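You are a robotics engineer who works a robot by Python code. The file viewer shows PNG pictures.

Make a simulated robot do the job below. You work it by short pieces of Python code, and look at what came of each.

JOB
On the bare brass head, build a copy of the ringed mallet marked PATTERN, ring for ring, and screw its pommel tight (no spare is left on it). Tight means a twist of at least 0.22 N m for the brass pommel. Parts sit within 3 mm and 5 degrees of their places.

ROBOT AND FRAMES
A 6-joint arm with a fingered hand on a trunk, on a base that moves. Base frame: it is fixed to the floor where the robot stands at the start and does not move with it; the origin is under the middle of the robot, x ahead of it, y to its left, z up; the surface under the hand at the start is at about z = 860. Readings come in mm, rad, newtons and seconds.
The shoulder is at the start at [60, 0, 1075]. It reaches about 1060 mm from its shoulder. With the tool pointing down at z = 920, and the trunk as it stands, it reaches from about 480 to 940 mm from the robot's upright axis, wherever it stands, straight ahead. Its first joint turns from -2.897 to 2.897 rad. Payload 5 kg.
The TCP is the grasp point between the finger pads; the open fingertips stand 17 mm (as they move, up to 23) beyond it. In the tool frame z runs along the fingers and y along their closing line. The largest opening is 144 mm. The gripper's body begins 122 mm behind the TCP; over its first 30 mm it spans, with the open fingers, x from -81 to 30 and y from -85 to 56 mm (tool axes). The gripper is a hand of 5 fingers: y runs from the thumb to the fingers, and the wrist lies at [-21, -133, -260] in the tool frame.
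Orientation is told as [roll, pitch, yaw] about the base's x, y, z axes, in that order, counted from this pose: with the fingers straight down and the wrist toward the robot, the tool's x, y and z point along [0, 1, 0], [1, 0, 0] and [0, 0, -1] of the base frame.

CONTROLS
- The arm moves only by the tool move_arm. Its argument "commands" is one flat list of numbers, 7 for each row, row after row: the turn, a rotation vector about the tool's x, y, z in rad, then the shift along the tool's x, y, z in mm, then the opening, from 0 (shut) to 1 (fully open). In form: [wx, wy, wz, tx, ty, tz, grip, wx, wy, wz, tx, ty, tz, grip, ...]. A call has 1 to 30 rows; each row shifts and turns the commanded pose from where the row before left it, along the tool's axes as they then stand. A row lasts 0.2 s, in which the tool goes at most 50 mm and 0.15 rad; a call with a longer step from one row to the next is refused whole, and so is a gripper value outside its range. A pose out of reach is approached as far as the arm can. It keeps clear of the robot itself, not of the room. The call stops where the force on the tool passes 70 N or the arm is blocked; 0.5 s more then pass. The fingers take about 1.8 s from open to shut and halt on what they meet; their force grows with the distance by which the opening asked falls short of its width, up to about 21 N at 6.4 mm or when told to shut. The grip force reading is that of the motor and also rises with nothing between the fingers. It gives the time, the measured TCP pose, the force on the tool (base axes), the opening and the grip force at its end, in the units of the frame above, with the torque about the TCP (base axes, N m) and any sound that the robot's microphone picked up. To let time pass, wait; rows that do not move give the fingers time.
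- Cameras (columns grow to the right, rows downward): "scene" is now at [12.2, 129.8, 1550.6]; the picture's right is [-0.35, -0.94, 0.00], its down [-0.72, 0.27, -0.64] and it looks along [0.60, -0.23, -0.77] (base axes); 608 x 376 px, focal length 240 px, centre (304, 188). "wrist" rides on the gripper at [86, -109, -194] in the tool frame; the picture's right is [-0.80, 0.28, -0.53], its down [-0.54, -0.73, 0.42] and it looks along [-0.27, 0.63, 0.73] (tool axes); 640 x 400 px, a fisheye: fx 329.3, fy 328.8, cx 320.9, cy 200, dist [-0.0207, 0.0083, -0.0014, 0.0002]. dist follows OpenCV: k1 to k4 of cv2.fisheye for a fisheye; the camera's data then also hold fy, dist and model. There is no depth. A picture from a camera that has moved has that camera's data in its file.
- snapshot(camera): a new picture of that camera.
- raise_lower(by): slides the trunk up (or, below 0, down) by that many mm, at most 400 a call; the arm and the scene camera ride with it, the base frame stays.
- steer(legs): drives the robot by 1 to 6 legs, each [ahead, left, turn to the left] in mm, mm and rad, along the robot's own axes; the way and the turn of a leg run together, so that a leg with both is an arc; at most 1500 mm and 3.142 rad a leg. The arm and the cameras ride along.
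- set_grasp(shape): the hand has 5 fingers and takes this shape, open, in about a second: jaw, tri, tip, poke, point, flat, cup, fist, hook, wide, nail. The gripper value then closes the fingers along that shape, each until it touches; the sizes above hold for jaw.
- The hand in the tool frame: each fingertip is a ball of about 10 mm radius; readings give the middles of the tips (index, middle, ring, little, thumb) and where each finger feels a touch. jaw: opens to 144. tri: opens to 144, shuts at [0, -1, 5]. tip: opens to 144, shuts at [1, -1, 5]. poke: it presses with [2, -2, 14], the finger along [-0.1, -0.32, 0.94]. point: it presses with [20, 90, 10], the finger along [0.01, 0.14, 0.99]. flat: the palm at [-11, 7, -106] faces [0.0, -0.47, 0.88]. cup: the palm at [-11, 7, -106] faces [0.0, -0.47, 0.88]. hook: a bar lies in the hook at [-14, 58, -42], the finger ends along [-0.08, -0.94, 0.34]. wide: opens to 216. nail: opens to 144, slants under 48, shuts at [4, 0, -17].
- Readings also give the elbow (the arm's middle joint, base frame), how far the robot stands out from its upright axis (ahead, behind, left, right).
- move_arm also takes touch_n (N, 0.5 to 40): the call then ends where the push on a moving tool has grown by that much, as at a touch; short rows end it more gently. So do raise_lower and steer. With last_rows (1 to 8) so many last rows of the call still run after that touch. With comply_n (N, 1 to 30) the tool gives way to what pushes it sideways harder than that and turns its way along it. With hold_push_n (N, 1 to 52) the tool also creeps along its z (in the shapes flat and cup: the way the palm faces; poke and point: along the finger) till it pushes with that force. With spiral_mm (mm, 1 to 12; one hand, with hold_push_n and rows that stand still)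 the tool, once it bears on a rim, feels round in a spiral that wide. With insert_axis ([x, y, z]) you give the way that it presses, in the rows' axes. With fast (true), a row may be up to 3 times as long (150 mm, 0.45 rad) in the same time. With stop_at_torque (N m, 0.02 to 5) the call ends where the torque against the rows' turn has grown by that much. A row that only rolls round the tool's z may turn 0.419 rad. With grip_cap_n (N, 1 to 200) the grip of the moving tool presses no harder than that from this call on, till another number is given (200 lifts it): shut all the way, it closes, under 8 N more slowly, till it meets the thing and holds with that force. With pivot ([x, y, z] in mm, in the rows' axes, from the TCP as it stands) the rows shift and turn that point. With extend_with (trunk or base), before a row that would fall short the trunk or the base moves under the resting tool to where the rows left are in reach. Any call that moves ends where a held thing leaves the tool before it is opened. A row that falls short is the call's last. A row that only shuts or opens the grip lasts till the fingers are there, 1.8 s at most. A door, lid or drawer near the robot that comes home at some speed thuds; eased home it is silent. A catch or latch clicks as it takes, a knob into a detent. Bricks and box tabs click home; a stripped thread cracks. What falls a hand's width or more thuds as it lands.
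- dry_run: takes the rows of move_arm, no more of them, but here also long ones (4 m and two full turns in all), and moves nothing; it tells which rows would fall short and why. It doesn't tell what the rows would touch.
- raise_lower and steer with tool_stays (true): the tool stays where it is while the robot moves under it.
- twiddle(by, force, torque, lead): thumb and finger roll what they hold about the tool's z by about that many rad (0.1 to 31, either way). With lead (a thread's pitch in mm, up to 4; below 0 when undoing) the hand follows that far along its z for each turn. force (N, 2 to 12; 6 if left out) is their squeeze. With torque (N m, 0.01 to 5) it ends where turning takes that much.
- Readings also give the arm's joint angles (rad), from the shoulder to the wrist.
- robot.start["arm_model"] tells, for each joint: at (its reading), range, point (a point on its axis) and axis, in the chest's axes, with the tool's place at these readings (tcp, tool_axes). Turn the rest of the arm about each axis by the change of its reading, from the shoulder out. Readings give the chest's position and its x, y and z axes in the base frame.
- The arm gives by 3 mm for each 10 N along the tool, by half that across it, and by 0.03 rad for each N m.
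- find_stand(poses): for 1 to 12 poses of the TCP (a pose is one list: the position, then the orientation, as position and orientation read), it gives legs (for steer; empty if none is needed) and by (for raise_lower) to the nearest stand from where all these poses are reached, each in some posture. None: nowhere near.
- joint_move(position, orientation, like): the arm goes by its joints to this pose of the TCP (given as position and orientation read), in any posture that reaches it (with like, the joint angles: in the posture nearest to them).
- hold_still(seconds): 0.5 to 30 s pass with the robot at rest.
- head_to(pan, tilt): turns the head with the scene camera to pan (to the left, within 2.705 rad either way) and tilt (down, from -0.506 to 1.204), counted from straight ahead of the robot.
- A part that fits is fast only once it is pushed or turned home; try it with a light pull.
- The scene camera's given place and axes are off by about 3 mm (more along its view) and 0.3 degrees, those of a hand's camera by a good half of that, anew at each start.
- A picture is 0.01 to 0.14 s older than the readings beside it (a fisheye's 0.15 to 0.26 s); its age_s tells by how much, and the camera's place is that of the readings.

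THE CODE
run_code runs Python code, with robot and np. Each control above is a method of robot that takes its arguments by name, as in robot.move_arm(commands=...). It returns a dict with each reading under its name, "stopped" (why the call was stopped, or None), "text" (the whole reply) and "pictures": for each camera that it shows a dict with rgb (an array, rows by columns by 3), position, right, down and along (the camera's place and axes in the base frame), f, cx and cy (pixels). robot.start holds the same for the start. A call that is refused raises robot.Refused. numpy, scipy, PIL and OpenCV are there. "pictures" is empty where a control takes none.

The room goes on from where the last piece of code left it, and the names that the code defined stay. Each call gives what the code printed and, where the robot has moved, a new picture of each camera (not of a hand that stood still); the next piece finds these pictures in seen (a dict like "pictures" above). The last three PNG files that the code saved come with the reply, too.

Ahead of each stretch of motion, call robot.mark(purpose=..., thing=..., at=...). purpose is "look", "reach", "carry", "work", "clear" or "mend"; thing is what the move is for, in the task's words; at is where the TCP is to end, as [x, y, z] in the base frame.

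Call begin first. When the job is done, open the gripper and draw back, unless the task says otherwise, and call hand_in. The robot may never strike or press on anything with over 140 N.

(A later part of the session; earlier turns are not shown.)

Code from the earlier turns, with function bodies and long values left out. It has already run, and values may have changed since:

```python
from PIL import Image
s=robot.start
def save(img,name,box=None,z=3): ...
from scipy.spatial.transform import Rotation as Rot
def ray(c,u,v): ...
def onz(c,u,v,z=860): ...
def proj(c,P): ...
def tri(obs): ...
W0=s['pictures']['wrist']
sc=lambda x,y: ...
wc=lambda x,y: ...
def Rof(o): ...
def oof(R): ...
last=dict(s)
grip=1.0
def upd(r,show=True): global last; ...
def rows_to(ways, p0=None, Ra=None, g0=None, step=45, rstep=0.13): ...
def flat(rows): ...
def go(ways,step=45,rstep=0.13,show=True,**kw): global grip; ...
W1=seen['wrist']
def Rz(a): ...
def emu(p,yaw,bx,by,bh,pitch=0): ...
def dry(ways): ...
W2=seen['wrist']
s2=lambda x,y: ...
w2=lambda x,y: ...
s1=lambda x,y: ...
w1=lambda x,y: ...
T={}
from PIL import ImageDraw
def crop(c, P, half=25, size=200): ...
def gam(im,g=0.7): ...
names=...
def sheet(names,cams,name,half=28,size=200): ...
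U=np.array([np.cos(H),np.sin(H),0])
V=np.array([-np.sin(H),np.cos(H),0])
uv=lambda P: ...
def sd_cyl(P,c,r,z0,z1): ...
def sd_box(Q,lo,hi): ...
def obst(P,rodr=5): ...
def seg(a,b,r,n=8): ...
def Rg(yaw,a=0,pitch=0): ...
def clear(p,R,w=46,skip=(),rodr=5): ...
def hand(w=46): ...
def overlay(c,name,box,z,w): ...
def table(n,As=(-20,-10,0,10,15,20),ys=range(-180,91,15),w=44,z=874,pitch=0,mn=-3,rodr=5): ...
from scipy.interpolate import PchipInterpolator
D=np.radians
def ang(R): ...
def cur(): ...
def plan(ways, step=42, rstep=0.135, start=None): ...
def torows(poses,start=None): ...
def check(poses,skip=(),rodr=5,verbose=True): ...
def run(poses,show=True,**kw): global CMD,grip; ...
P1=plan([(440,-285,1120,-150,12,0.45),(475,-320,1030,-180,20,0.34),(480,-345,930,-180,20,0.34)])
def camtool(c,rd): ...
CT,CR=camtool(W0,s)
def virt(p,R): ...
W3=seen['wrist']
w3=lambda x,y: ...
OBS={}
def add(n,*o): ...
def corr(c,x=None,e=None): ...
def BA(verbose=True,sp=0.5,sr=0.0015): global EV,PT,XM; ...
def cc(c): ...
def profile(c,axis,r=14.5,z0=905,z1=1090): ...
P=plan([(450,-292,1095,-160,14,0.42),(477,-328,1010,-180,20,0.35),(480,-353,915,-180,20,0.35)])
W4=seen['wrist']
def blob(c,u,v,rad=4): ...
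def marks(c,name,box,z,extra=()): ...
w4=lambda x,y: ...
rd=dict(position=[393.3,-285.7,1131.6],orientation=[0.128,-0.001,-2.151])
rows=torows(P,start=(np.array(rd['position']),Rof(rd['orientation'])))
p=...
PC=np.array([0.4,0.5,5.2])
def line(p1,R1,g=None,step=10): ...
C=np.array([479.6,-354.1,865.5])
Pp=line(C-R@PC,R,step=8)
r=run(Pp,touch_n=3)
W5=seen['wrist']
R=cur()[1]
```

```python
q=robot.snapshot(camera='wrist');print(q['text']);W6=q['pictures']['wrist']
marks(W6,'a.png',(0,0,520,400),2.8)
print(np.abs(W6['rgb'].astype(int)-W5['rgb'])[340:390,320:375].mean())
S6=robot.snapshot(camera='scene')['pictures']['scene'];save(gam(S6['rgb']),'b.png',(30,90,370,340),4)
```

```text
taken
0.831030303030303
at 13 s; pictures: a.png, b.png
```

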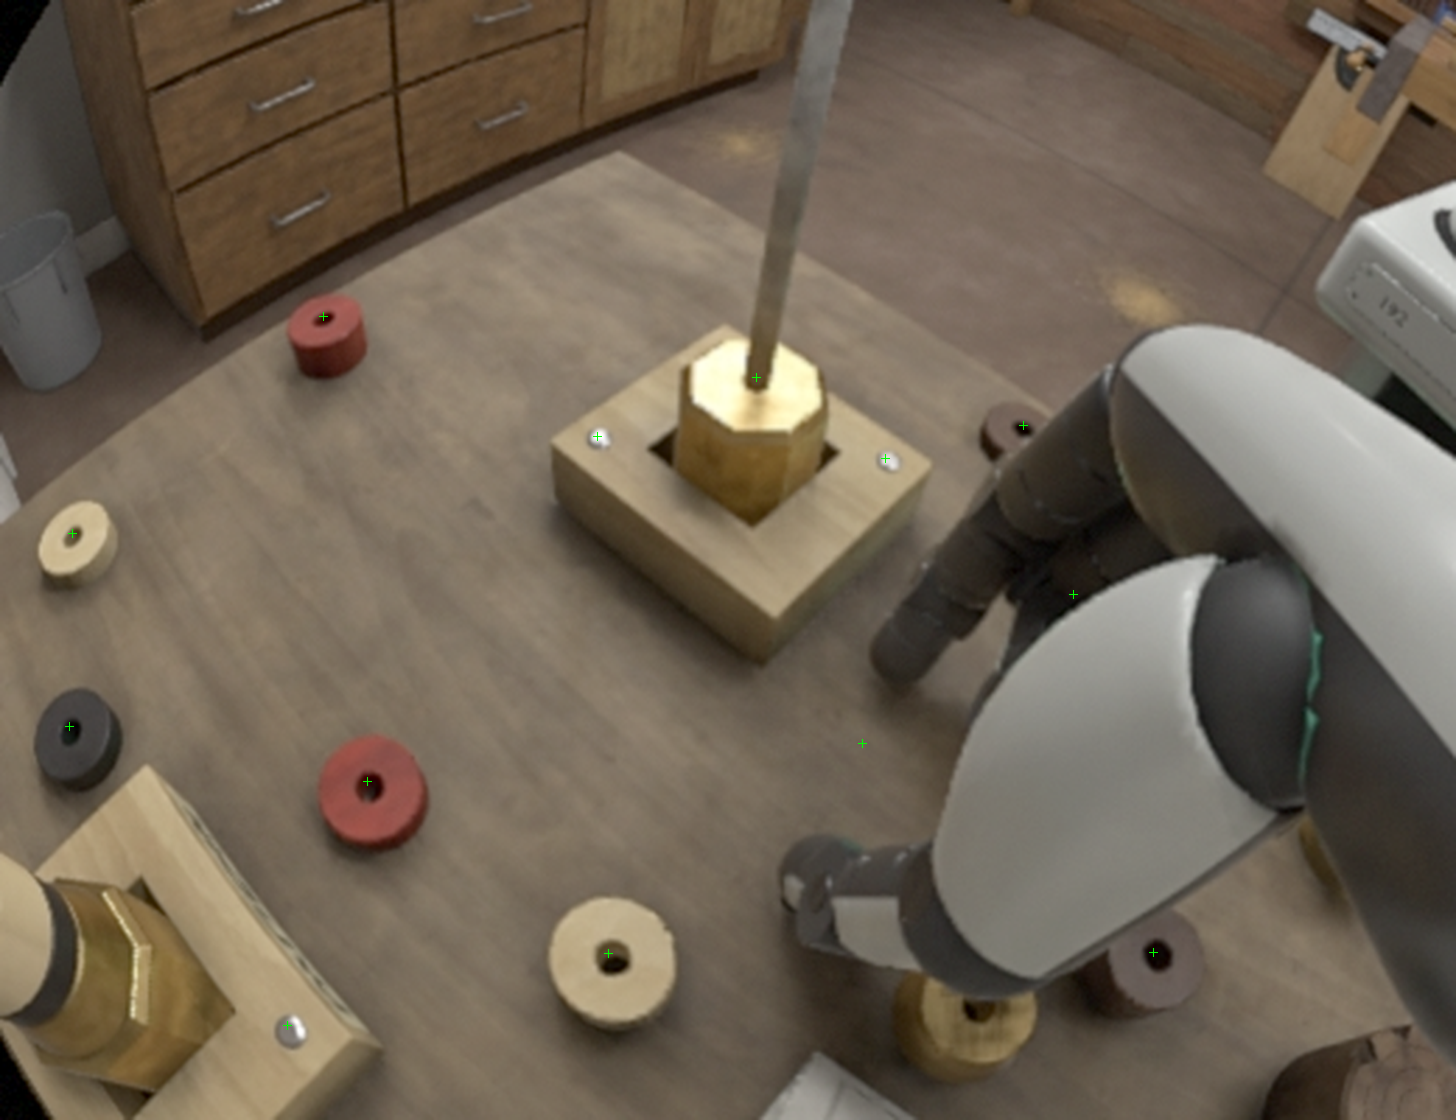

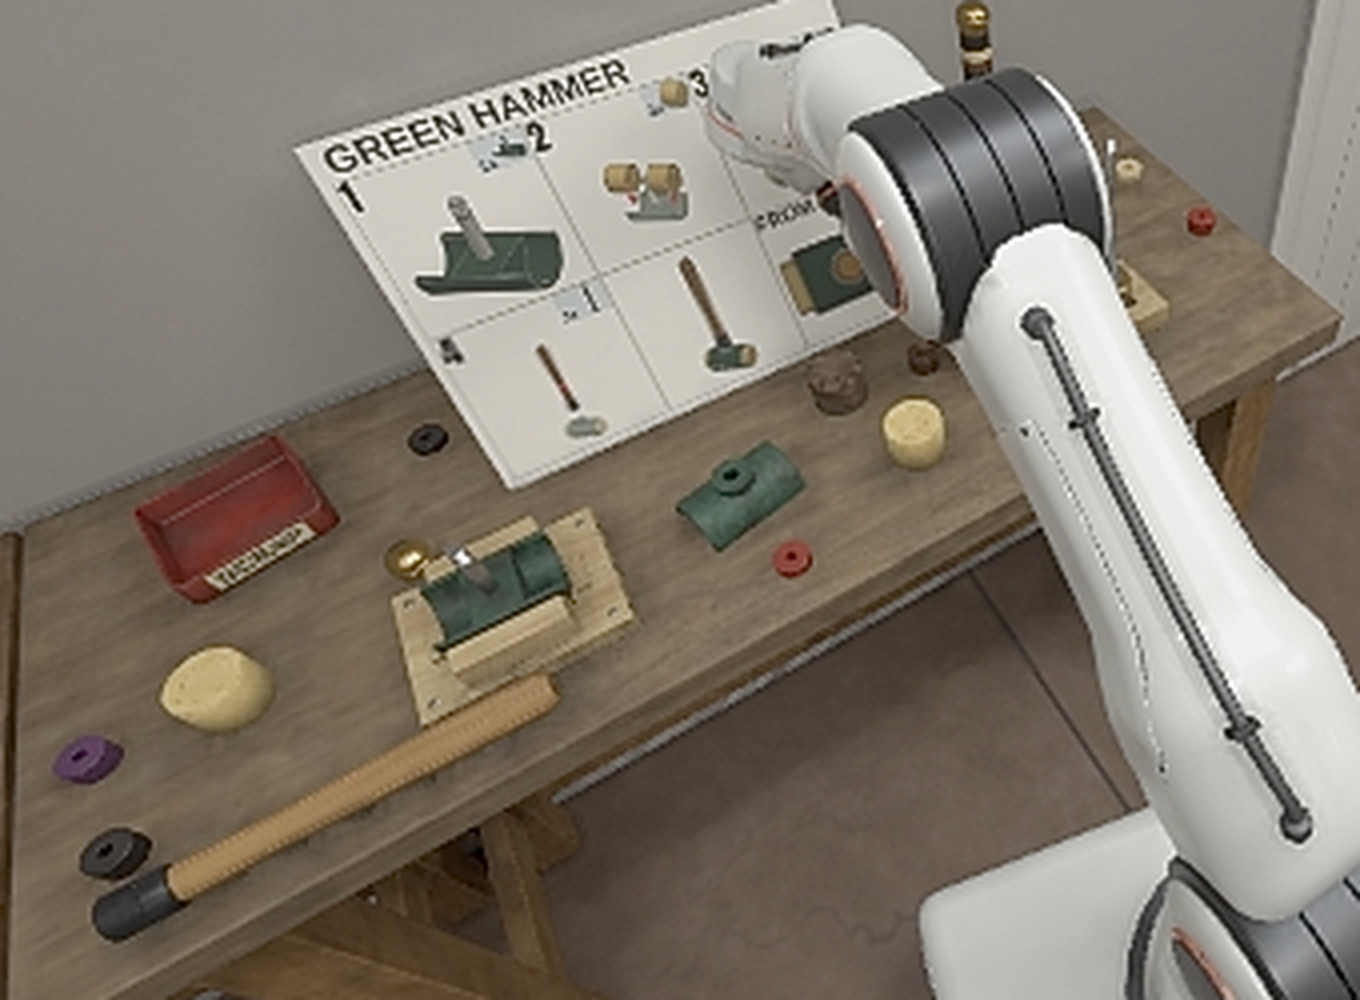

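```python
w5=lambda x,y:(W5,x/2.8-.5,y/2.8-.5)
for n,p in dict(redT=(325,317),creamt2=(74,536),blkt=(72,730),redt=(370,787),creamT=(613,957),brownT=(1159,955),rodbase=(758,380),screw=(888,461),screw2=(599,438),pscrew=(291,1031)).items(): add(n,w5(*p))
BA()
for n in PT:
    if n in T: T[n]=PT[n].copy()
for z in (871,872.5,874): print(onz(cc(W5),200+748/5-.5,200+797/5-.5,z))
T['brass']=onz(cc(W5),200+748/5-.5,200+797/5-.5,872.5)
ROD=PT['rodtop'][:2].copy()
LOOSE={n:(18 if n in('creamT','redT','brownT','purple','blkT') else 9) for n in names};LOOSE['brass']=14;LOOSE['pommel']=28
_ob=obst
def obst(P,rodr=5):
    o=_ob(P,rodr);o['block']=sd_box(np.stack([P@U,P@V,P[:,2]],1),[477,-314,850],[563,-222,887])
    for n,h in LOOSE.items(): o['_'+n]=sd_cyl(P,T[n],17.5 if n in('brass','pommel') else 15,850,858+h)
    return o
def table(n,As=(-20,-10,0,10,15,20),ys=range(-180,91,15),w=44,z=876,pitch=0,mn=-3,rodr=5):
    for a in As:
        L=[]
        for y in ys:
            R=Rg(D(y),D(a),D(pitch));p=np.array([T[n][0],T[n][1],z-5])-R@PC
            L.append((y,)+clear(p,R,w,skip=('_'+n,),rodr=rodr))
        print(n,a,' '.join('%d:%d%s'%(y,c,k[:4]) for y,c,k in L if c>mn))
table('brass',As=(10,15,20),ys=range(-180,1,10),w=48)
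print([uv(onz(cc(W5),*p,886)) for p in [(197,158),(258,117),(332,166),(275,219)]],uv(onz(cc(W5),292,375.5,860)))
```

```text
mount [0.5 1.2 0. ] [-0.1, 0.02, 0.18] cost 22.1 158
{'creamT': [557.3, -391.7, 874.1], 'redt': [544.5, -469.0, 866.5], 'blkt': [579.8, -564.7, 868.3], 'creamt2': [528.6, -619.0, 866.7], 'redT': [411.1, -589.2, 875.7], 'brass': [479.7, -353.9, 872.2], 'creamt1': [400.0, -305.8, 866.4], 'brownt': [332.9, -337.4, 867.0], 'brownT': [510.6, -262.8, 873.6], 'rodtop': [407.9, -418.5, 1072.8], 'rodbase': [408.6, -418.0, 913.7], 'screw': [392.2, -377.6, 884.9], 'screw2': [425.7, -459.6, 885.4], 'pscrew': [609.4, -449.0, 885.9], 'redB': [444.7, -42.6, 867.1]}
[ 536.8 -306.3  871. ]
[ 537.2 -306.7  872.5]
[ 537.6 -307.1  874. ]
brass 10 -160:-1boar -150:6boar -140:11boar -130:16boar -120:20_bro -110:14_bro -100:8_bro -90:1_bro
brass 15 -170:-2boar -160:3boar -150:7boar -140:11boar -130:16boar -120:20_bro -110:13_bro -100:7_bro -90:1_bro
brass 20 -170:0boar -160:3boar -150:7boar -140:11boar -130:16boar -120:19_bro -110:13_bro -100:6_bro -90:0_bro
[array([ 560.5, -310.2,  886. ]), array([ 484.4, -310.4,  886. ]), array([ 483.9, -223.8,  886. ]), array([ 560. , -224.8,  886. ])] [ 636.9 -145.6  860. ]
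at 13 s; pictures: none, as the robot has not moved
```

```python
def tcp_of(c):
    M=np.array([c['right'],c['down'],c['along']]).T;R=M@CR.T;u,_,vt=np.linalg.svd(R);R=u@vt
    return c['position']-R@CT,R
for c in (W3,W4,W5): p,R=tcp_of(c);print(p,np.round(oof(R),4).tolist())
CMD=None
def cur(): return (np.array(last['position'],float),Rof(last['orientation'])) if CMD is None else CMD
def meas(): return np.array(last['position'],float),Rof(last['orientation'])
def run(poses,show=True,**kw):
    global grip,CMD
    assert len(poses)<=30
    p0,Ra=cur();rows=torows(poses)
    r=robot.move_arm(commands=flat(rows),**kw);upd(r,False)
    grip=rows[-1][6];CMD=(np.array(poses[-1][0],float),poses[-1][1])
    if r['stopped']:
        m=np.array(r['position']);best=None;a=p0;Ra_=Ra
        for q,Q,g in poses:
            d=q-a;t=np.clip((m-a)@d/(d@d+1e-9),0,1);x=a+t*d;e=np.linalg.norm(x-m)
            if best is None or e<best[0]: best=(e,x,Q,g)
            a=q
        CMD=(best[1],best[2]);grip=best[3]
    elif 'hold_push_n' in kw or 'comply_n' in kw or 'out of reach' in r['text']: CMD=None
    if show:
        print('t',r['t'],'stop:',r['stopped'],'| pos',r['position'],'aim',np.round(poses[-1][0],1),'ang',np.round(ang(meas()[1]),1),'F',r['force'],'M',r['torque'],'w',r['gripper_width'],'gf',r['gripper_force'])
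        print('  tips',r['fingertips'][0],r['fingertips'][4],[l for l in r['text'].split('\n') if l.split(':')[0] not in KNOWN])
    return r
KNOWN={'t','position','orientation','force','torque','gripper_width','gripper_force','shape','fingertips','joint angles','elbow','trunk travel left (down, up)','robot x, y, heading','stands out','chest position','chest axes','head pan, tilt',"joints allow a turn about the tool's z of"}
def at(C,yaw,a): return np.array(C,float)-Rg(D(yaw),D(a))@PC
g=at([537.2,-306.7,872.5],-122,18)
P=plan([(482,-347,905,-178,20,0.35),(510,-320,925,-150,19,0.35),(g[0],g[1],915,-122,18,0.35)])
if check(P,skip=('_brass',)):
    robot.mark(purpose='mend',thing='brass ferrule ring',at=g.tolist())
    r=run(P)
```

```text
[ 395.5 -285.2 1131.7] [0.1278, 0.0007, -2.1517]
[ 481.9 -356.9  913.4] [0.3515, 0.0012, 3.1392]
[ 483.4 -349.5  877. ] [0.3512, 0.0029, 3.1397]
9 rows 19blo 29blo 38blo 45blo 45boa 43boa 41boa 38boa 37boa
every row is in reach
t 16.2 stop: None | pos [534.5, -306.1, 916.4] aim [ 535.8 -305.2  915. ] ang [-121.7   17.8] F [0.1, 0.9, 1.2] M [-0.01, -0.03, 0.03] w 52.1 gf 0.2
  tips [0.7, 36.6, 5.7] [-0.1, -37.3, 3.6] []
at 16 s; pictures: scene, wrist
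```

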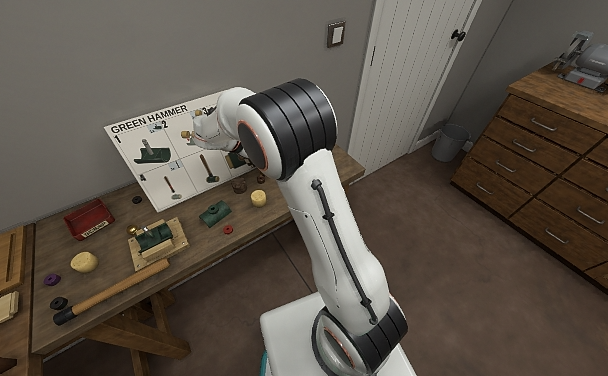

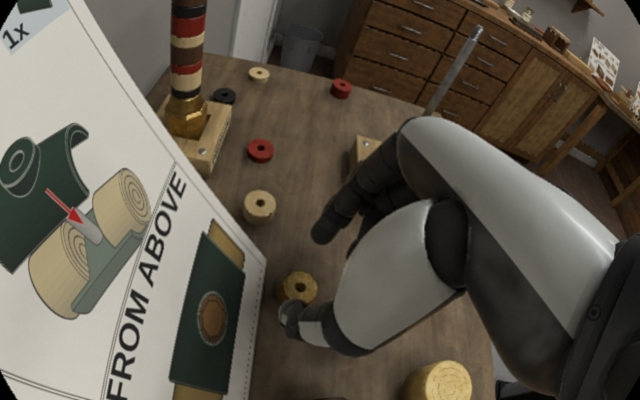

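```python
W7=seen['wrist']
LOG=[(W0,s['position'],s['orientation']),(W1,[420.8,-159.1,1146.3],[0.004,-0.003,-0.413]),(W2,[201.8,-336.8,1145.5],[0.005,-0.003,-0.968]),(W3,[393.3,-285.7,1131.6],[0.128,-0.001,-2.151]),(W4,[480.1,-356.6,914.6],[0.351,0.001,3.139]),(W5,[480.6,-349.5,878.5],[0.348,0.002,3.139]),(W7,last['position'],last['orientation'])]
cts=[]
for c,p,o in LOG:
    R=tcp_of(c)[1];cts.append(R.T@(c['position']-p));print(cts[-1],np.degrees(Rot.from_matrix(Rof(o).T@R).as_rotvec()).round(2).tolist())
CT=np.mean(cts,0);print(CT)
for n in ('creamT','redt','redT','creamt2'):
    q=proj(cc(W7),PT[n])[0];o=blob(W7,*q,rad=4 if n=='creamT' else 3);print(n,q,np.round(o[1:],1));add(n,o)
add('brass2',(W5,200+748/5-.5,200+797/5-.5),blob(W7,300,286.5,5))
p,R=tcp_of(W7)
marks(W7,'a.png',(230,180,380,350),8,[p+R@np.array(last['fingertips'][i]) for i in(0,4)]+[T['brass']])
marks(W7,'b.png',(420,10,520,110),10)
print(tri([(cc(o[0]),)+o[1:] for o in OBS['brass2']]),onz(cc(W7),*OBS['brass2'][1][1:],872.3),p)
```

```text
[  86.9 -107.5 -194.6] [0.0, 0.0, 0.0]
[  86.9 -108.  -193.7] [0.01, 0.08, -0.0]
[  86.9 -109.5 -194.6] [-0.01, 0.03, 0.06]
[  88.4 -109.1 -194.5] [0.09, -0.01, 0.05]
[  86.8 -109.3 -193.4] [0.02, 0.03, -0.01]
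[  86.3 -110.3 -193.2] [0.06, 0.18, -0.02]
[  86.9 -108.2 -194.5] [0.03, 0.24, -0.01]
[  87.  -108.9 -194.1]
creamT [258.4 204.6] [259.8 202.5]
redt [259.5 149.2] [260.8 147.7]
redT [341.9  84.7] [342.3  84.3]
creamt2 [258.1  73.2] [259.   72.2]
(array([ 536.8, -307. ,  874. ]), [array([ 0.4, -1.1]), array([-1. ,  0.1])]) [ 535.4 -307.6  872.3] [ 534.  -306.5  916.8]
at 16 s; pictures: a.png, b.png
```

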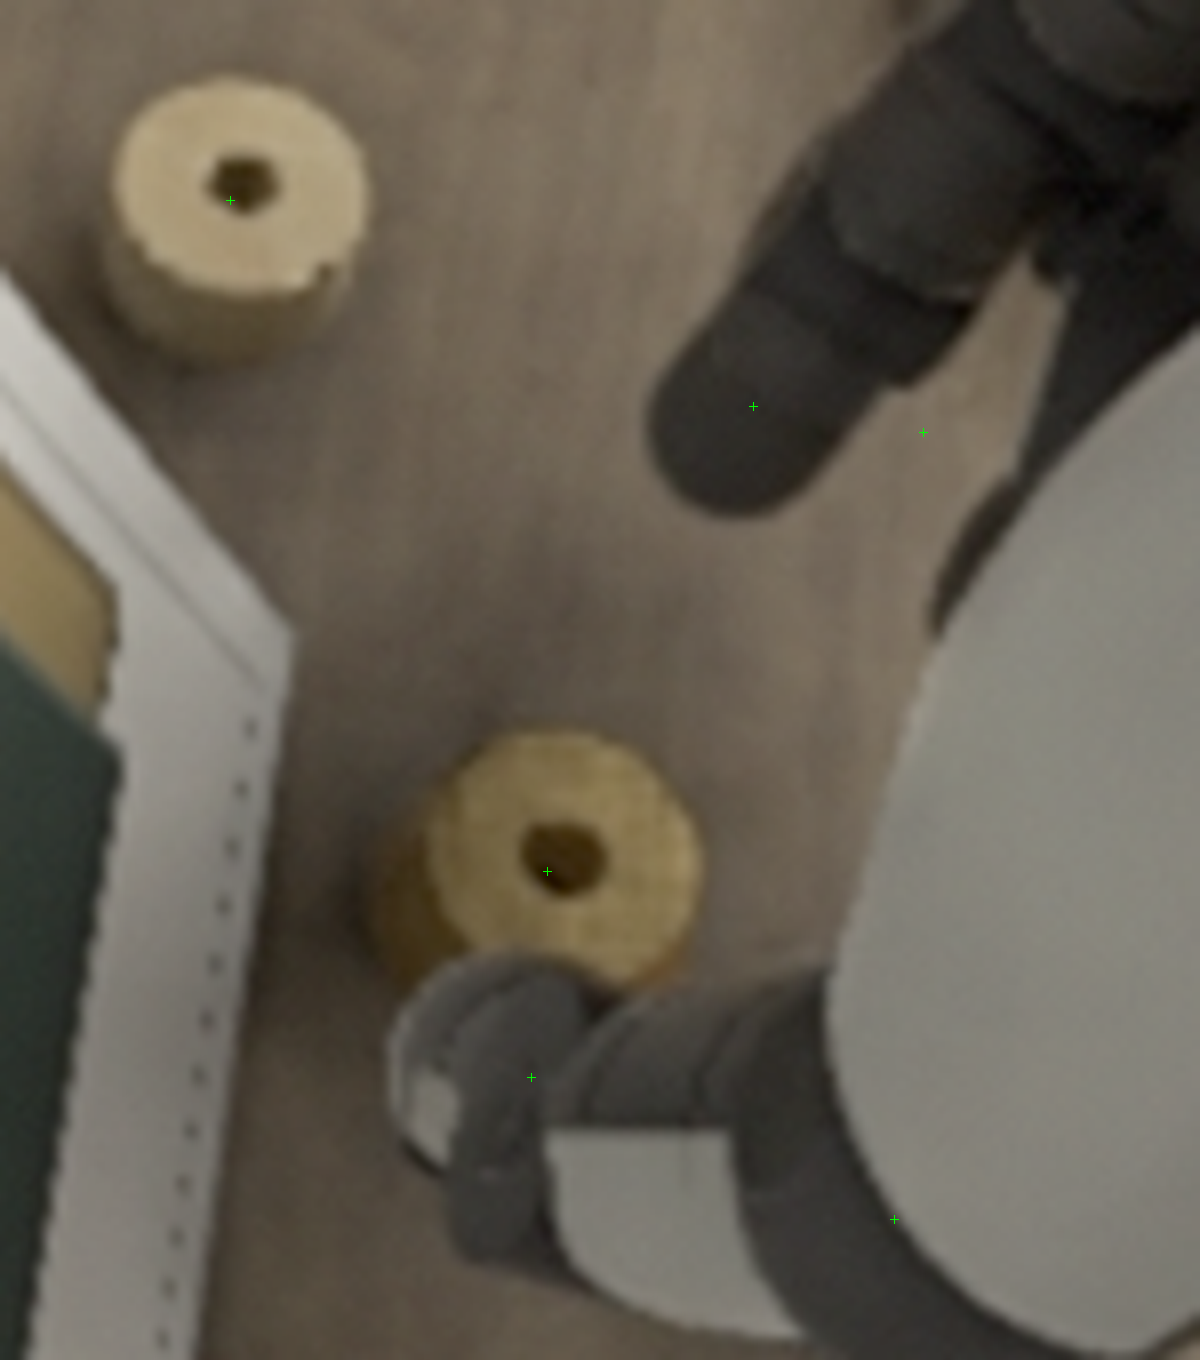

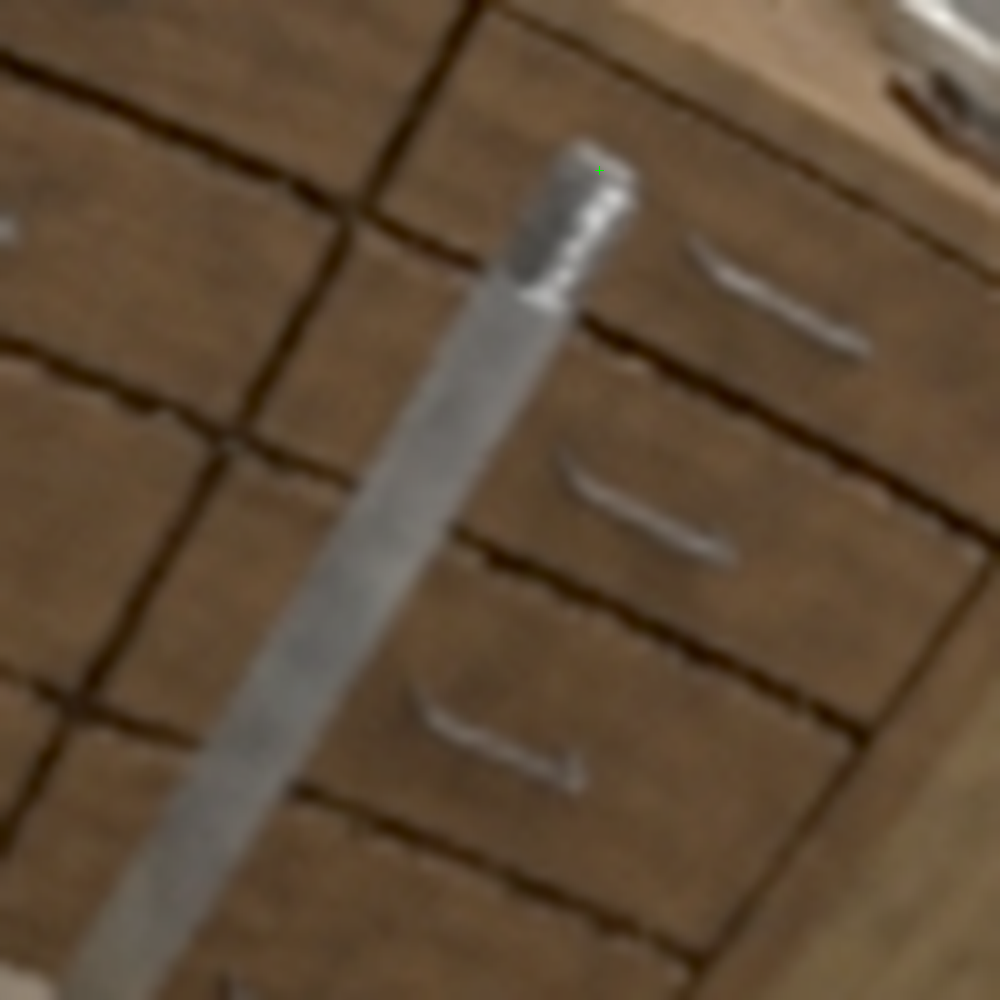

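```python
add('rodtop',(W7,420+604/10-.5,10+161/10-.5));BA()
C=PT['brass2'].copy();T['brass']=C.copy();C[2]=875.2
PC=np.array([0.4,0.0,5.0])
g=at(C,-122,18)+np.array([0.8,0.6,0])
P=plan([(g[0],g[1],895,-122,18,0.35),(*g,-122,18,0.35)],step=12)
check(P,skip=('_brass',))
robot.mark(purpose='reach',thing='brass ferrule ring',at=g.tolist())
r=run(P)
r=run([(g,P[-1][1],0.0)],grip_cap_n=10)
```

```text
mount [-0.3  1.4  0.6] [-0.1, 0.07, 0.27] cost 26.1 178
{'creamT': [556.9, -392.4, 874.5], 'redt': [544.1, -469.3, 867.0], 'blkt': [579.1, -564.9, 868.5], 'creamt2': [528.0, -619.1, 867.0], 'redT': [410.7, -589.5, 875.4], 'brass': [479.6, -354.5, 872.1], 'creamt1': [400.1, -306.3, 866.4], 'brownt': [333.0, -337.7, 866.8], 'brownT': [510.5, -263.6, 873.3], 'rodtop': [407.9, -418.8, 1072.3], 'rodbase': [408.5, -418.4, 913.6], 'screw': [392.2, -378.1, 884.8], 'screw2': [425.5, -460.0, 885.4], 'pscrew': [608.8, -449.5, 886.2], 'redB': [445.0, -43.2, 866.5], 'brass2': [536.6, -307.3, 871.1]}
4 rows 31_br 25_br 22_br 21boa
every row is in reach
t 17.5 stop: None | pos [533.0, -307.7, 881.6] aim [ 535.8 -305.6  879.8] ang [-121.7   17.8] F [0.7, 0.6, -1.1] M [0.02, -0.02, 0.03] w 52.1 gf 0.1
  tips [0.7, 36.6, 5.7] [-0.1, -37.3, 3.6] []
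t 19.2 stop: None | pos [533.1, -307.6, 881.6] aim [ 535.8 -305.6  879.8] ang [-121.7   17.8] F [1.2, -0.7, 0.4] M [0.0, 0.01, 0.03] w 25.6 gf 5.3
  tips [1.1, 17.3, 5.5] [-0.6, -27.1, 3.6] ['mean force: [-0.05, 0.1, 0.11]', 'touch: [[-0.6, 10.4, 5.6], -, -, -, [1.3, -18.3, 7.3]]']
at 19 s; pictures: scene, wrist
```

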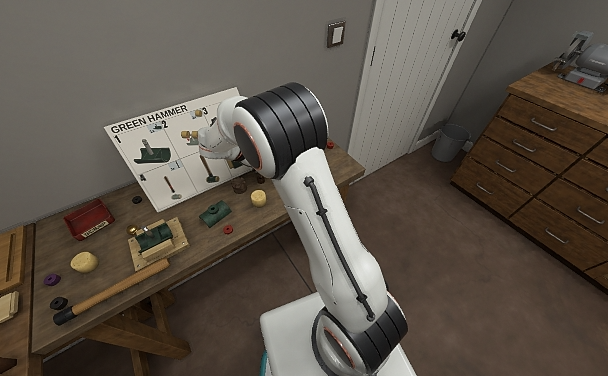

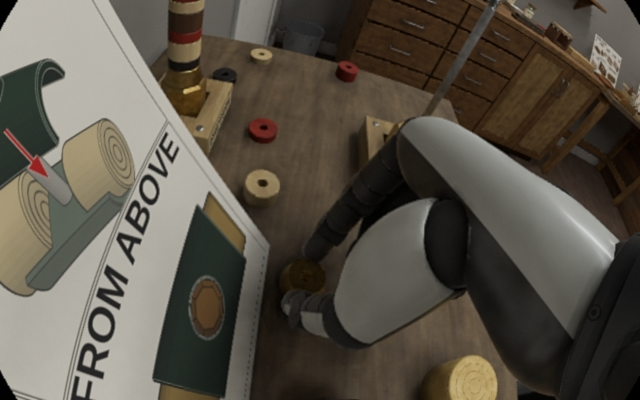

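```python
W8=seen['wrist'];p,R=tcp_of(W8);print(p,R.T@(T['brass']-p))
def circ(C,r,n=40,N=(0,0,1.)):
    N=np.array(N,float);a=np.cross(N,[1,0,0.3]);a/=np.linalg.norm(a);b=np.cross(N,a);t=np.linspace(0,2*np.pi,n,endpoint=False)
    return np.array(C)+r*(np.outer(np.cos(t),a)+np.outer(np.sin(t),b))
def zoom(c,name,box,z,pts=(),g=0.55):
    im=Image.fromarray(gam(c['rgb'],g)).crop(box);im=im.resize((int(im.width*z),int(im.height*z)),Image.BICUBIC);d=ImageDraw.Draw(im)
    if len(pts):
      for q in proj(cc(c),np.array(pts)):
        x=(q[0]+.5-box[0])*z;y=(q[1]+.5-box[1])*z;d.ellipse([x-1.5,y-1.5,x+1.5,y+1.5],fill=(0,255,0))
    im.save(name)
zoom(W8,'a.png',(255,225,355,325),10,np.vstack([circ(T['brass'],15),circ(T['brass'],4.7,16),p+R@np.array([-0.6,10.4,5.6]),p+R@np.array([1.3,-18.3,7.3])]))
```

```text
[ 534.1 -306.8  881.9] [-1.  -0.9 11. ]
at 19 s; pictures: a.png
```

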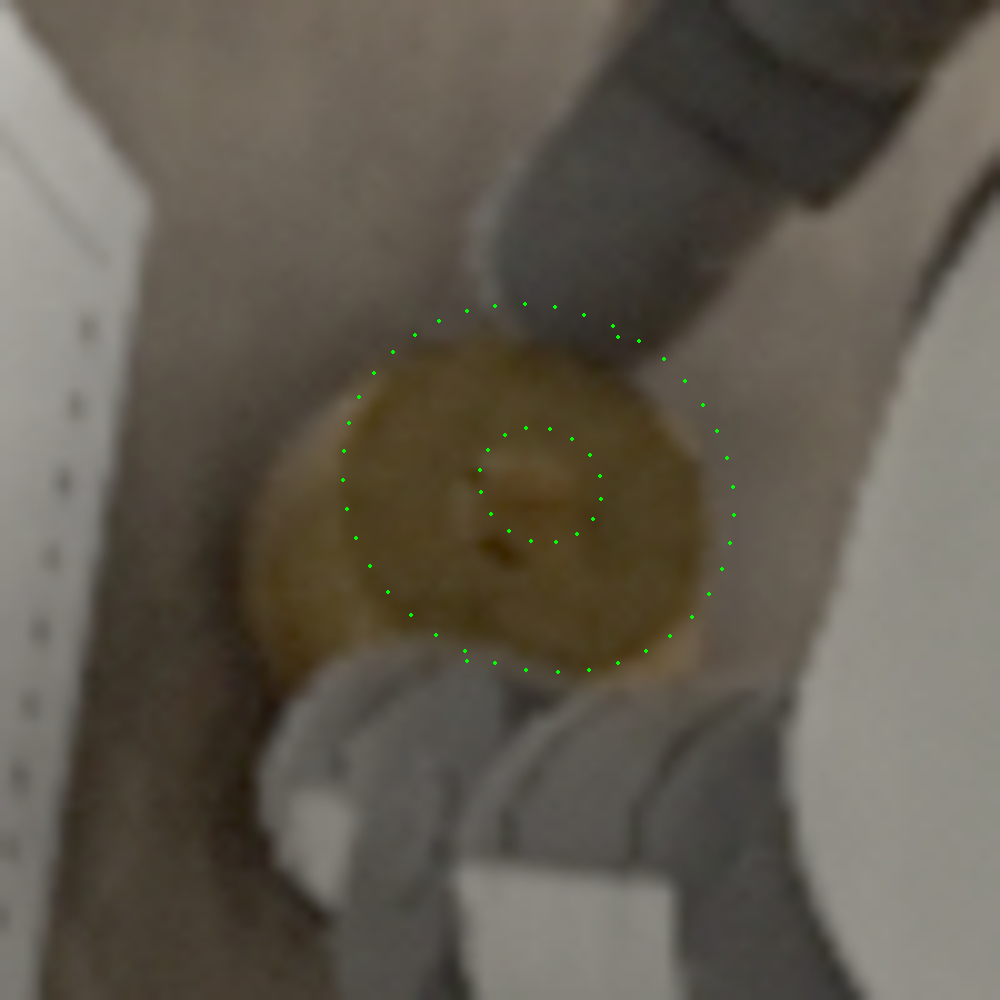

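```python
RODP=PT['rodtop'].copy()
robot.mark(purpose='carry',thing='brass ferrule ring',at=[RODP[0],RODP[1],930])
P=line(g+[0,0,28],P[-1][1],0.0,step=7)
r=run(P)
W9=robot.snapshot(camera='wrist')['pictures']['wrist'];p,R=tcp_of(W9);p8,R8=tcp_of(W8)
Cn=p+R@R8.T@(T['brass']-p8)
zoom(W9,'a.png',(255,225,355,325),10,np.vstack([circ(Cn,15),circ(Cn,4.7,16)]))
```

```text
t 20.4 stop: stopped in row 4: the held thing left the tool; the commanded pose is now the measured one | pos [532.3, -305.5, 896.5] aim [ 535.8 -305.6  907.8] ang [-121.7   17.8] F [-0.5, 0.1, 0.0] M [0.03, -0.01, 0.0] w 8.4 gf 0.1
  tips [2.5, 12.2, 6.4] [0.4, -17.2, 4.4] ['stopped in row 4: the held thing left the tool; the commanded pose is now the measured one']
at 20 s; pictures: scene, wrist, a.png
```

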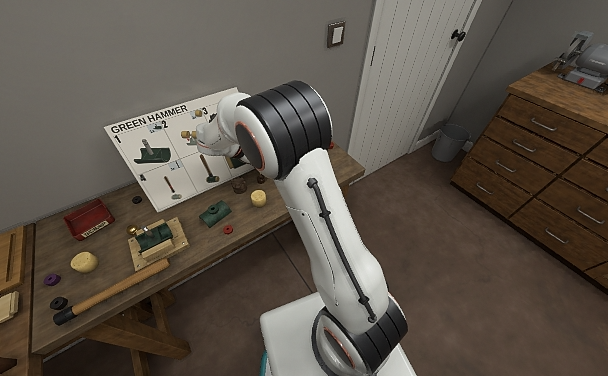

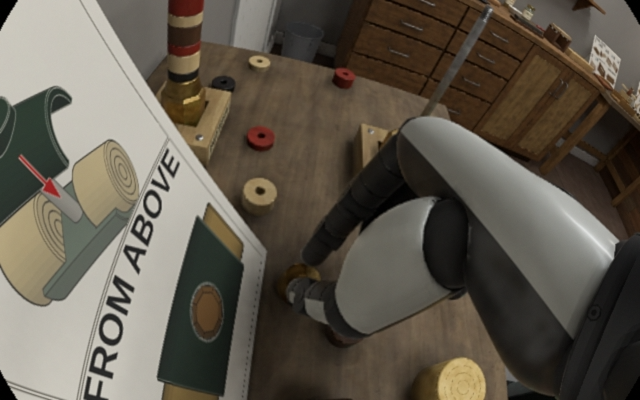

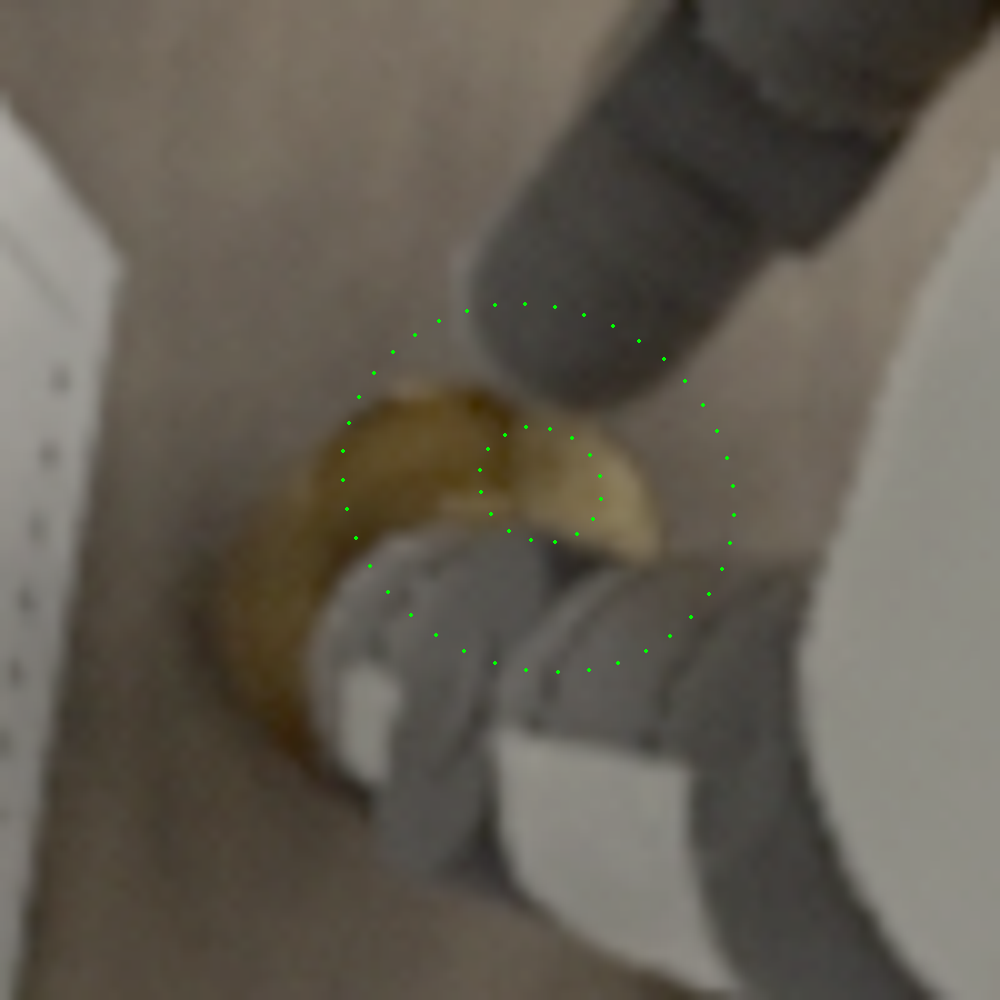

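```python
def ang(R):
    y=R[:,1];yaw=np.arctan2(y[1],y[0]);pit=np.arcsin(-y[2]);a=np.arctan2(R[2,0],-R[2,2]);return np.degrees([yaw,a,pit])
def plan(ways,step=42,rstep=0.135,start=None,off=None):
    # ways: (x,y,z,yaw,lean,pitch,grip)
    p,R=cur() if start is None else start
    y,a,b=ang(R);y+=360*np.round((ways[0][3]-y)/360)
    K=np.array([[*p,y,a,b,grip]]+[list(w) for w in ways],float)
    if off is not None: K[1:,:3]+=off
    cost=lambda d:np.maximum(np.linalg.norm(d[:,:3],axis=1)/step,np.linalg.norm(D(d[:,3:6]),axis=1)/rstep)
    t=np.r_[0,np.cumsum(np.maximum(cost(np.diff(K,axis=0)),0.3))]
    f=PchipInterpolator(t,K);tt=np.linspace(0,t[-1],600);Q=f(tt)
    sl=np.r_[0,np.cumsum(cost(np.diff(Q,axis=0))+1e-9)]
    n=int(np.ceil(sl[-1]+0.5));w=np.ones(n)
    if n>2: w[-1]=0.5
    ss=np.cumsum(w)/w.sum()*sl[-1]
    Q=f(np.interp(ss,sl,tt))
    return [(q[:3],Rg(D(q[3]),D(q[4]),D(q[5])),float(np.clip(q[6],0,1))) for q in Q]
def at(C,yaw,a,b=0,pc=None): return np.array(C,float)-Rg(D(yaw),D(a),D(b))@(PC if pc is None else pc)
def shot(): return robot.snapshot(camera='wrist')['pictures']['wrist']
print([(e[:3].round(1).tolist(),np.degrees(e[3:]).round(2).tolist()) for e in EV.values()])
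CMD=None;grip=0.06
robot.mark(purpose='mend',thing='brass ferrule ring',at=[535,-306,876])
p=meas()[0]
r=run([(p+[1,-0.5,0],Rg(D(-122),D(18),D(2)),0.33),(p+[2,-1,0],Rg(D(-122),D(18),D(4)),0.33),(p+[2,-1,0],Rg(D(-122),D(18),D(4)),0.33)])
W9=shot();p,R=tcp_of(W9);print(p,ang(R))
zoom(W9,'a.png',(255,225,355,325),10,np.vstack([circ(T['brass'],15),circ(T['brass'],4.7,16)]))
```

```text
[([-0.0, -0.3, 0.5], [-0.03, -0.05, -0.04]), ([0.1, 0.2, -0.3], [0.16, -0.01, 0.04]), ([-0.0, -0.1, 0.2], [-0.2, -0.01, 0.01]), ([-0.2, 0.1, -0.3], [0.04, 0.08, -0.03]), ([0.1, 0.2, 0.1], [-0.0, -0.0, 0.0]), ([-0.5, -0.5, 0.1], [-0.06, 0.0, -0.01]), ([0.6, 0.5, -0.2], [0.04, -0.03, -0.01])]
t 21.7 stop: None | pos [536.4, -307.1, 896.1] aim [ 534.3 -306.5  896.5] ang [-122.1   18.3    4.1] F [0.0, -0.4, 0.4] M [-0.01, -0.04, 0.0] w 44.4 gf 0.1
  tips [-0.2, 34.3, 6.3] [-0.6, -35.3, 4.5] []
[ 535.7 -308.1  895.6] [-122.2   18.4    4.1]
at 22 s; pictures: scene, wrist, a.png
```

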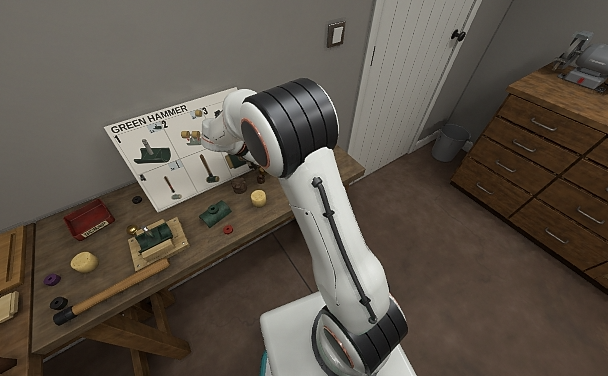

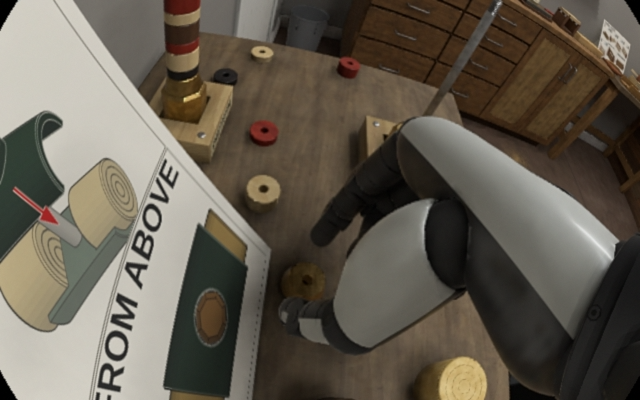

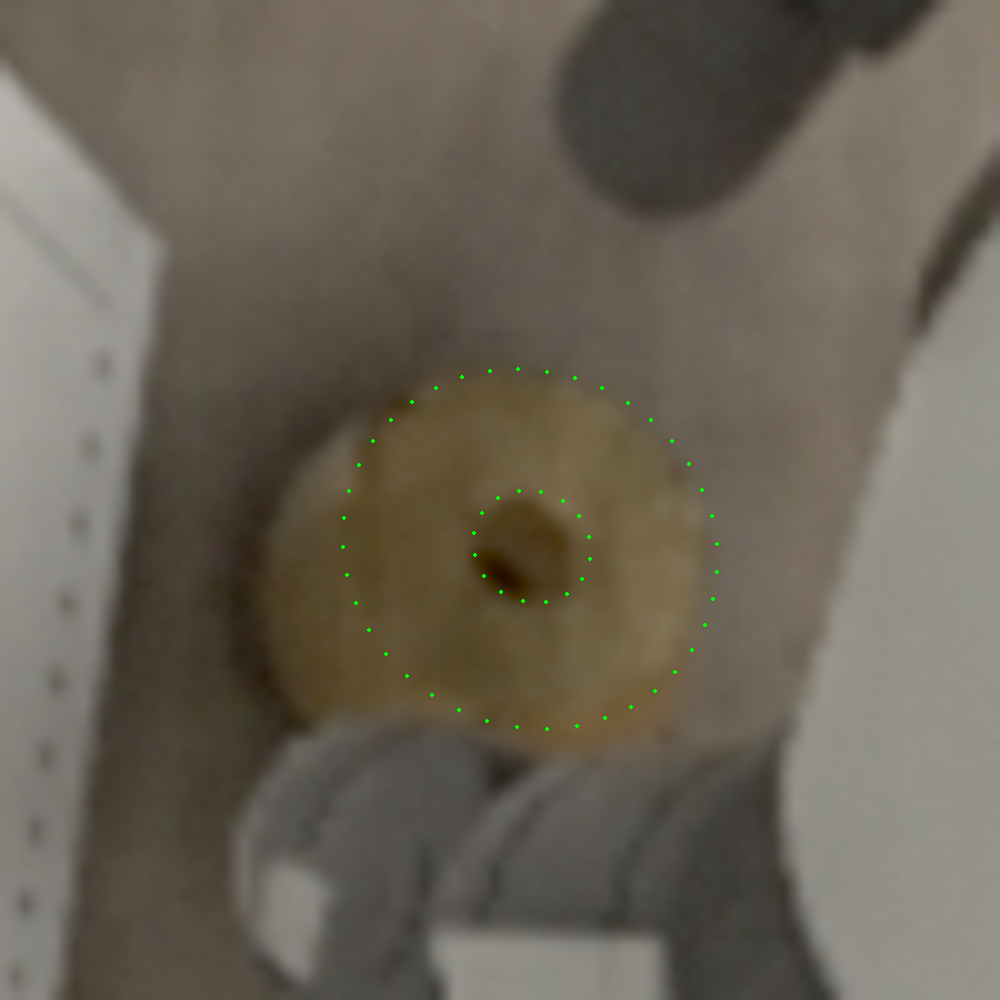

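```python
C=onz(cc(W9),306.9,279.4,872.5);print(C);T['brass']=C.copy()
OFF=cur()[0]-tcp_of(W9)[0];print('off',OFF)
PC=np.array([0.3,-1.0,5.5])
g=at([C[0],C[1],866],-122,18,4)+OFF
P=line(g,cur()[1],step=6)
r=run(P,touch_n=3)
print(tcp_of(shot())[0])
```

```text
[ 537.7 -306.7  872.5]
off [-1.4  1.6  0.9]
t 23.2 stop: stopped in row 5: the force on the tool changed by as much as was asked; the commanded pose now lies on the row's line, as far along as the tool got | pos [534.6, -307.4, 878.9] aim [ 533.9 -305.2  872. ] ang [-122.    18.3    4.1] F [-0.5, -0.2, 1.5] M [0.0, 0.03, 0.03] w 46.3 gf 0.2
  tips [-0.2, 34.3, 6.3] [-0.6, -35.3, 4.5] ['touch: [[-8.7, 35.0, 15.9], -, -, -, -]', "stopped in row 5: the force on the tool changed by as much as was asked; the commanded pose now lies on the row's line, as far along as the tool got"]
[ 535.7 -306.3  878.5]
at 23 s; pictures: scene, wrist
```

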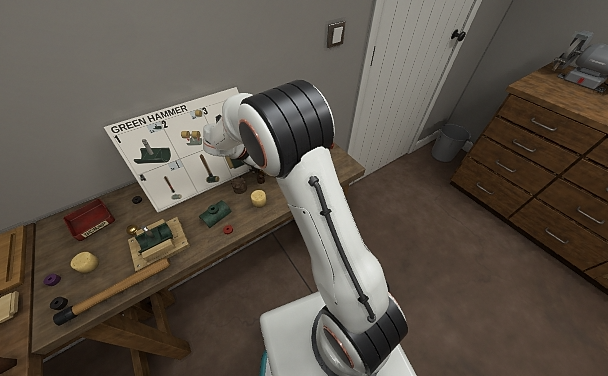

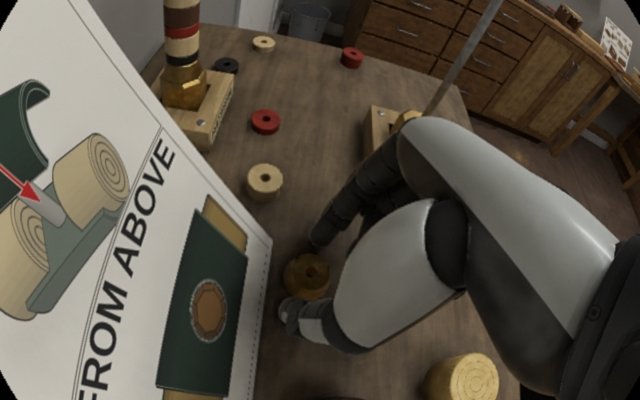

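```python
TZ=858.4
p=cur()[0];R=Rg(D(-122),D(18),D(0))
r=run([(p+[0,0,-2.4],R,0.33),(p+[0,0,-2.4],R,0.0)],grip_cap_n=12)
W10=shot();p,R=tcp_of(W10);print(p,R.T@(T['brass']-p))
zoom(W10,'a.png',(255,225,355,325),10,np.vstack([circ(T['brass'],14.3),circ(T['brass'],4.4,16)]))
```

```text
t 25.1 stop: None | pos [534.6, -304.4, 877.1] aim [ 534.  -305.6  876.6] ang [-122.1   18.     0.1] F [1.2, -0.2, 1.5] M [-0.04, 0.0, 0.04] w 23.9 gf 11.7
  tips [0.4, 21.3, 6.5] [0.8, -24.0, 3.8] ['touch: [[-1.1, 13.8, 7.3], -, -, -, [0.8, -16.3, 5.1]]']
[ 534.5 -305.7  877.6] [ 1.5 -0.8  5.8]
at 25 s; pictures: scene, wrist, a.png
```

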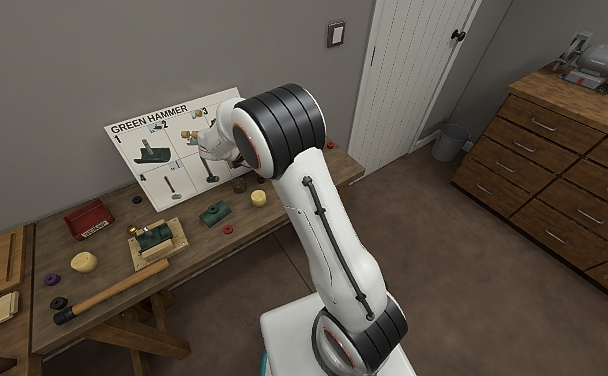

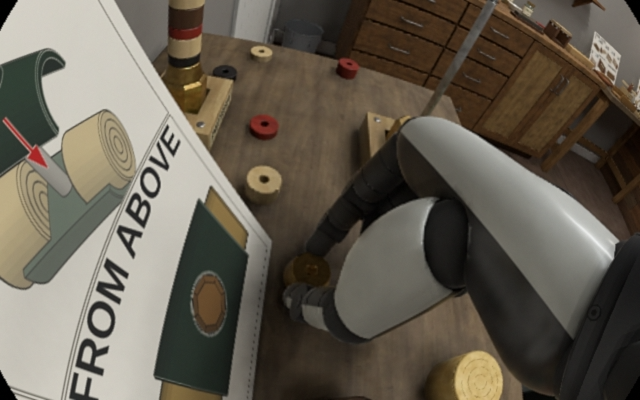

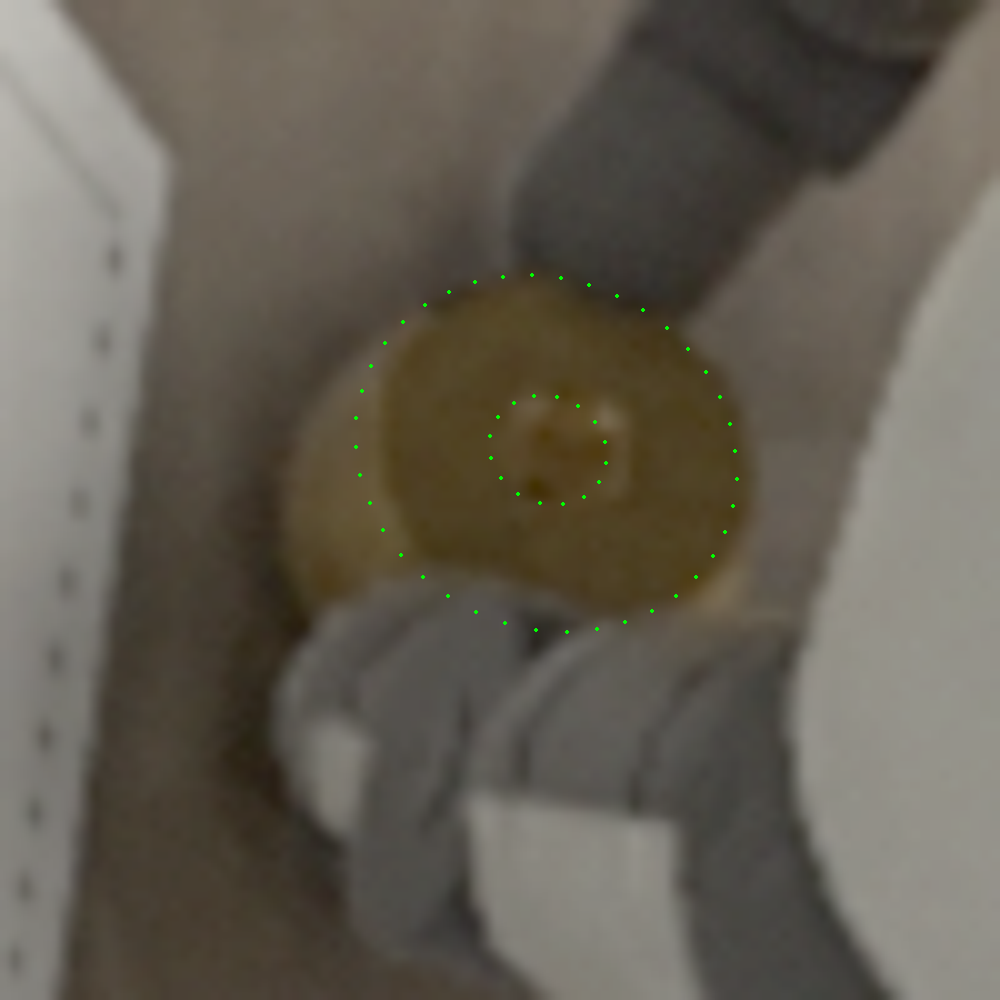

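```python
robot.mark(purpose='carry',thing='brass ferrule ring',at=[RODP[0],RODP[1],930])
p,R=cur()
r=run(line(p+[-2,0,32],R,0.0,step=8))
W11=shot();p,R=tcp_of(W11);p8,R8=tcp_of(W10)
Cn=p+R@R8.T@(T['brass']-p8)
zoom(W11,'a.png',(255,225,355,325),10,np.vstack([circ(Cn,14.3),circ(Cn,4.4,16)]))
```

```text
t 26.6 stop: None | pos [531.3, -306.3, 907.4] aim [ 532.  -305.6  908.6] ang [-122.1   18.     0.1] F [-0.3, 0.8, -0.8] M [0.0, -0.02, 0.01] w 22.9 gf 12.0
  tips [-0.6, 22.1, 6.0] [0.3, -23.0, 4.0] ['touch: [[-0.7, 14.3, 7.2], -, -, -, [0.5, -14.6, 7.0]]']
at 27 s; pictures: scene, wrist, a.png
```

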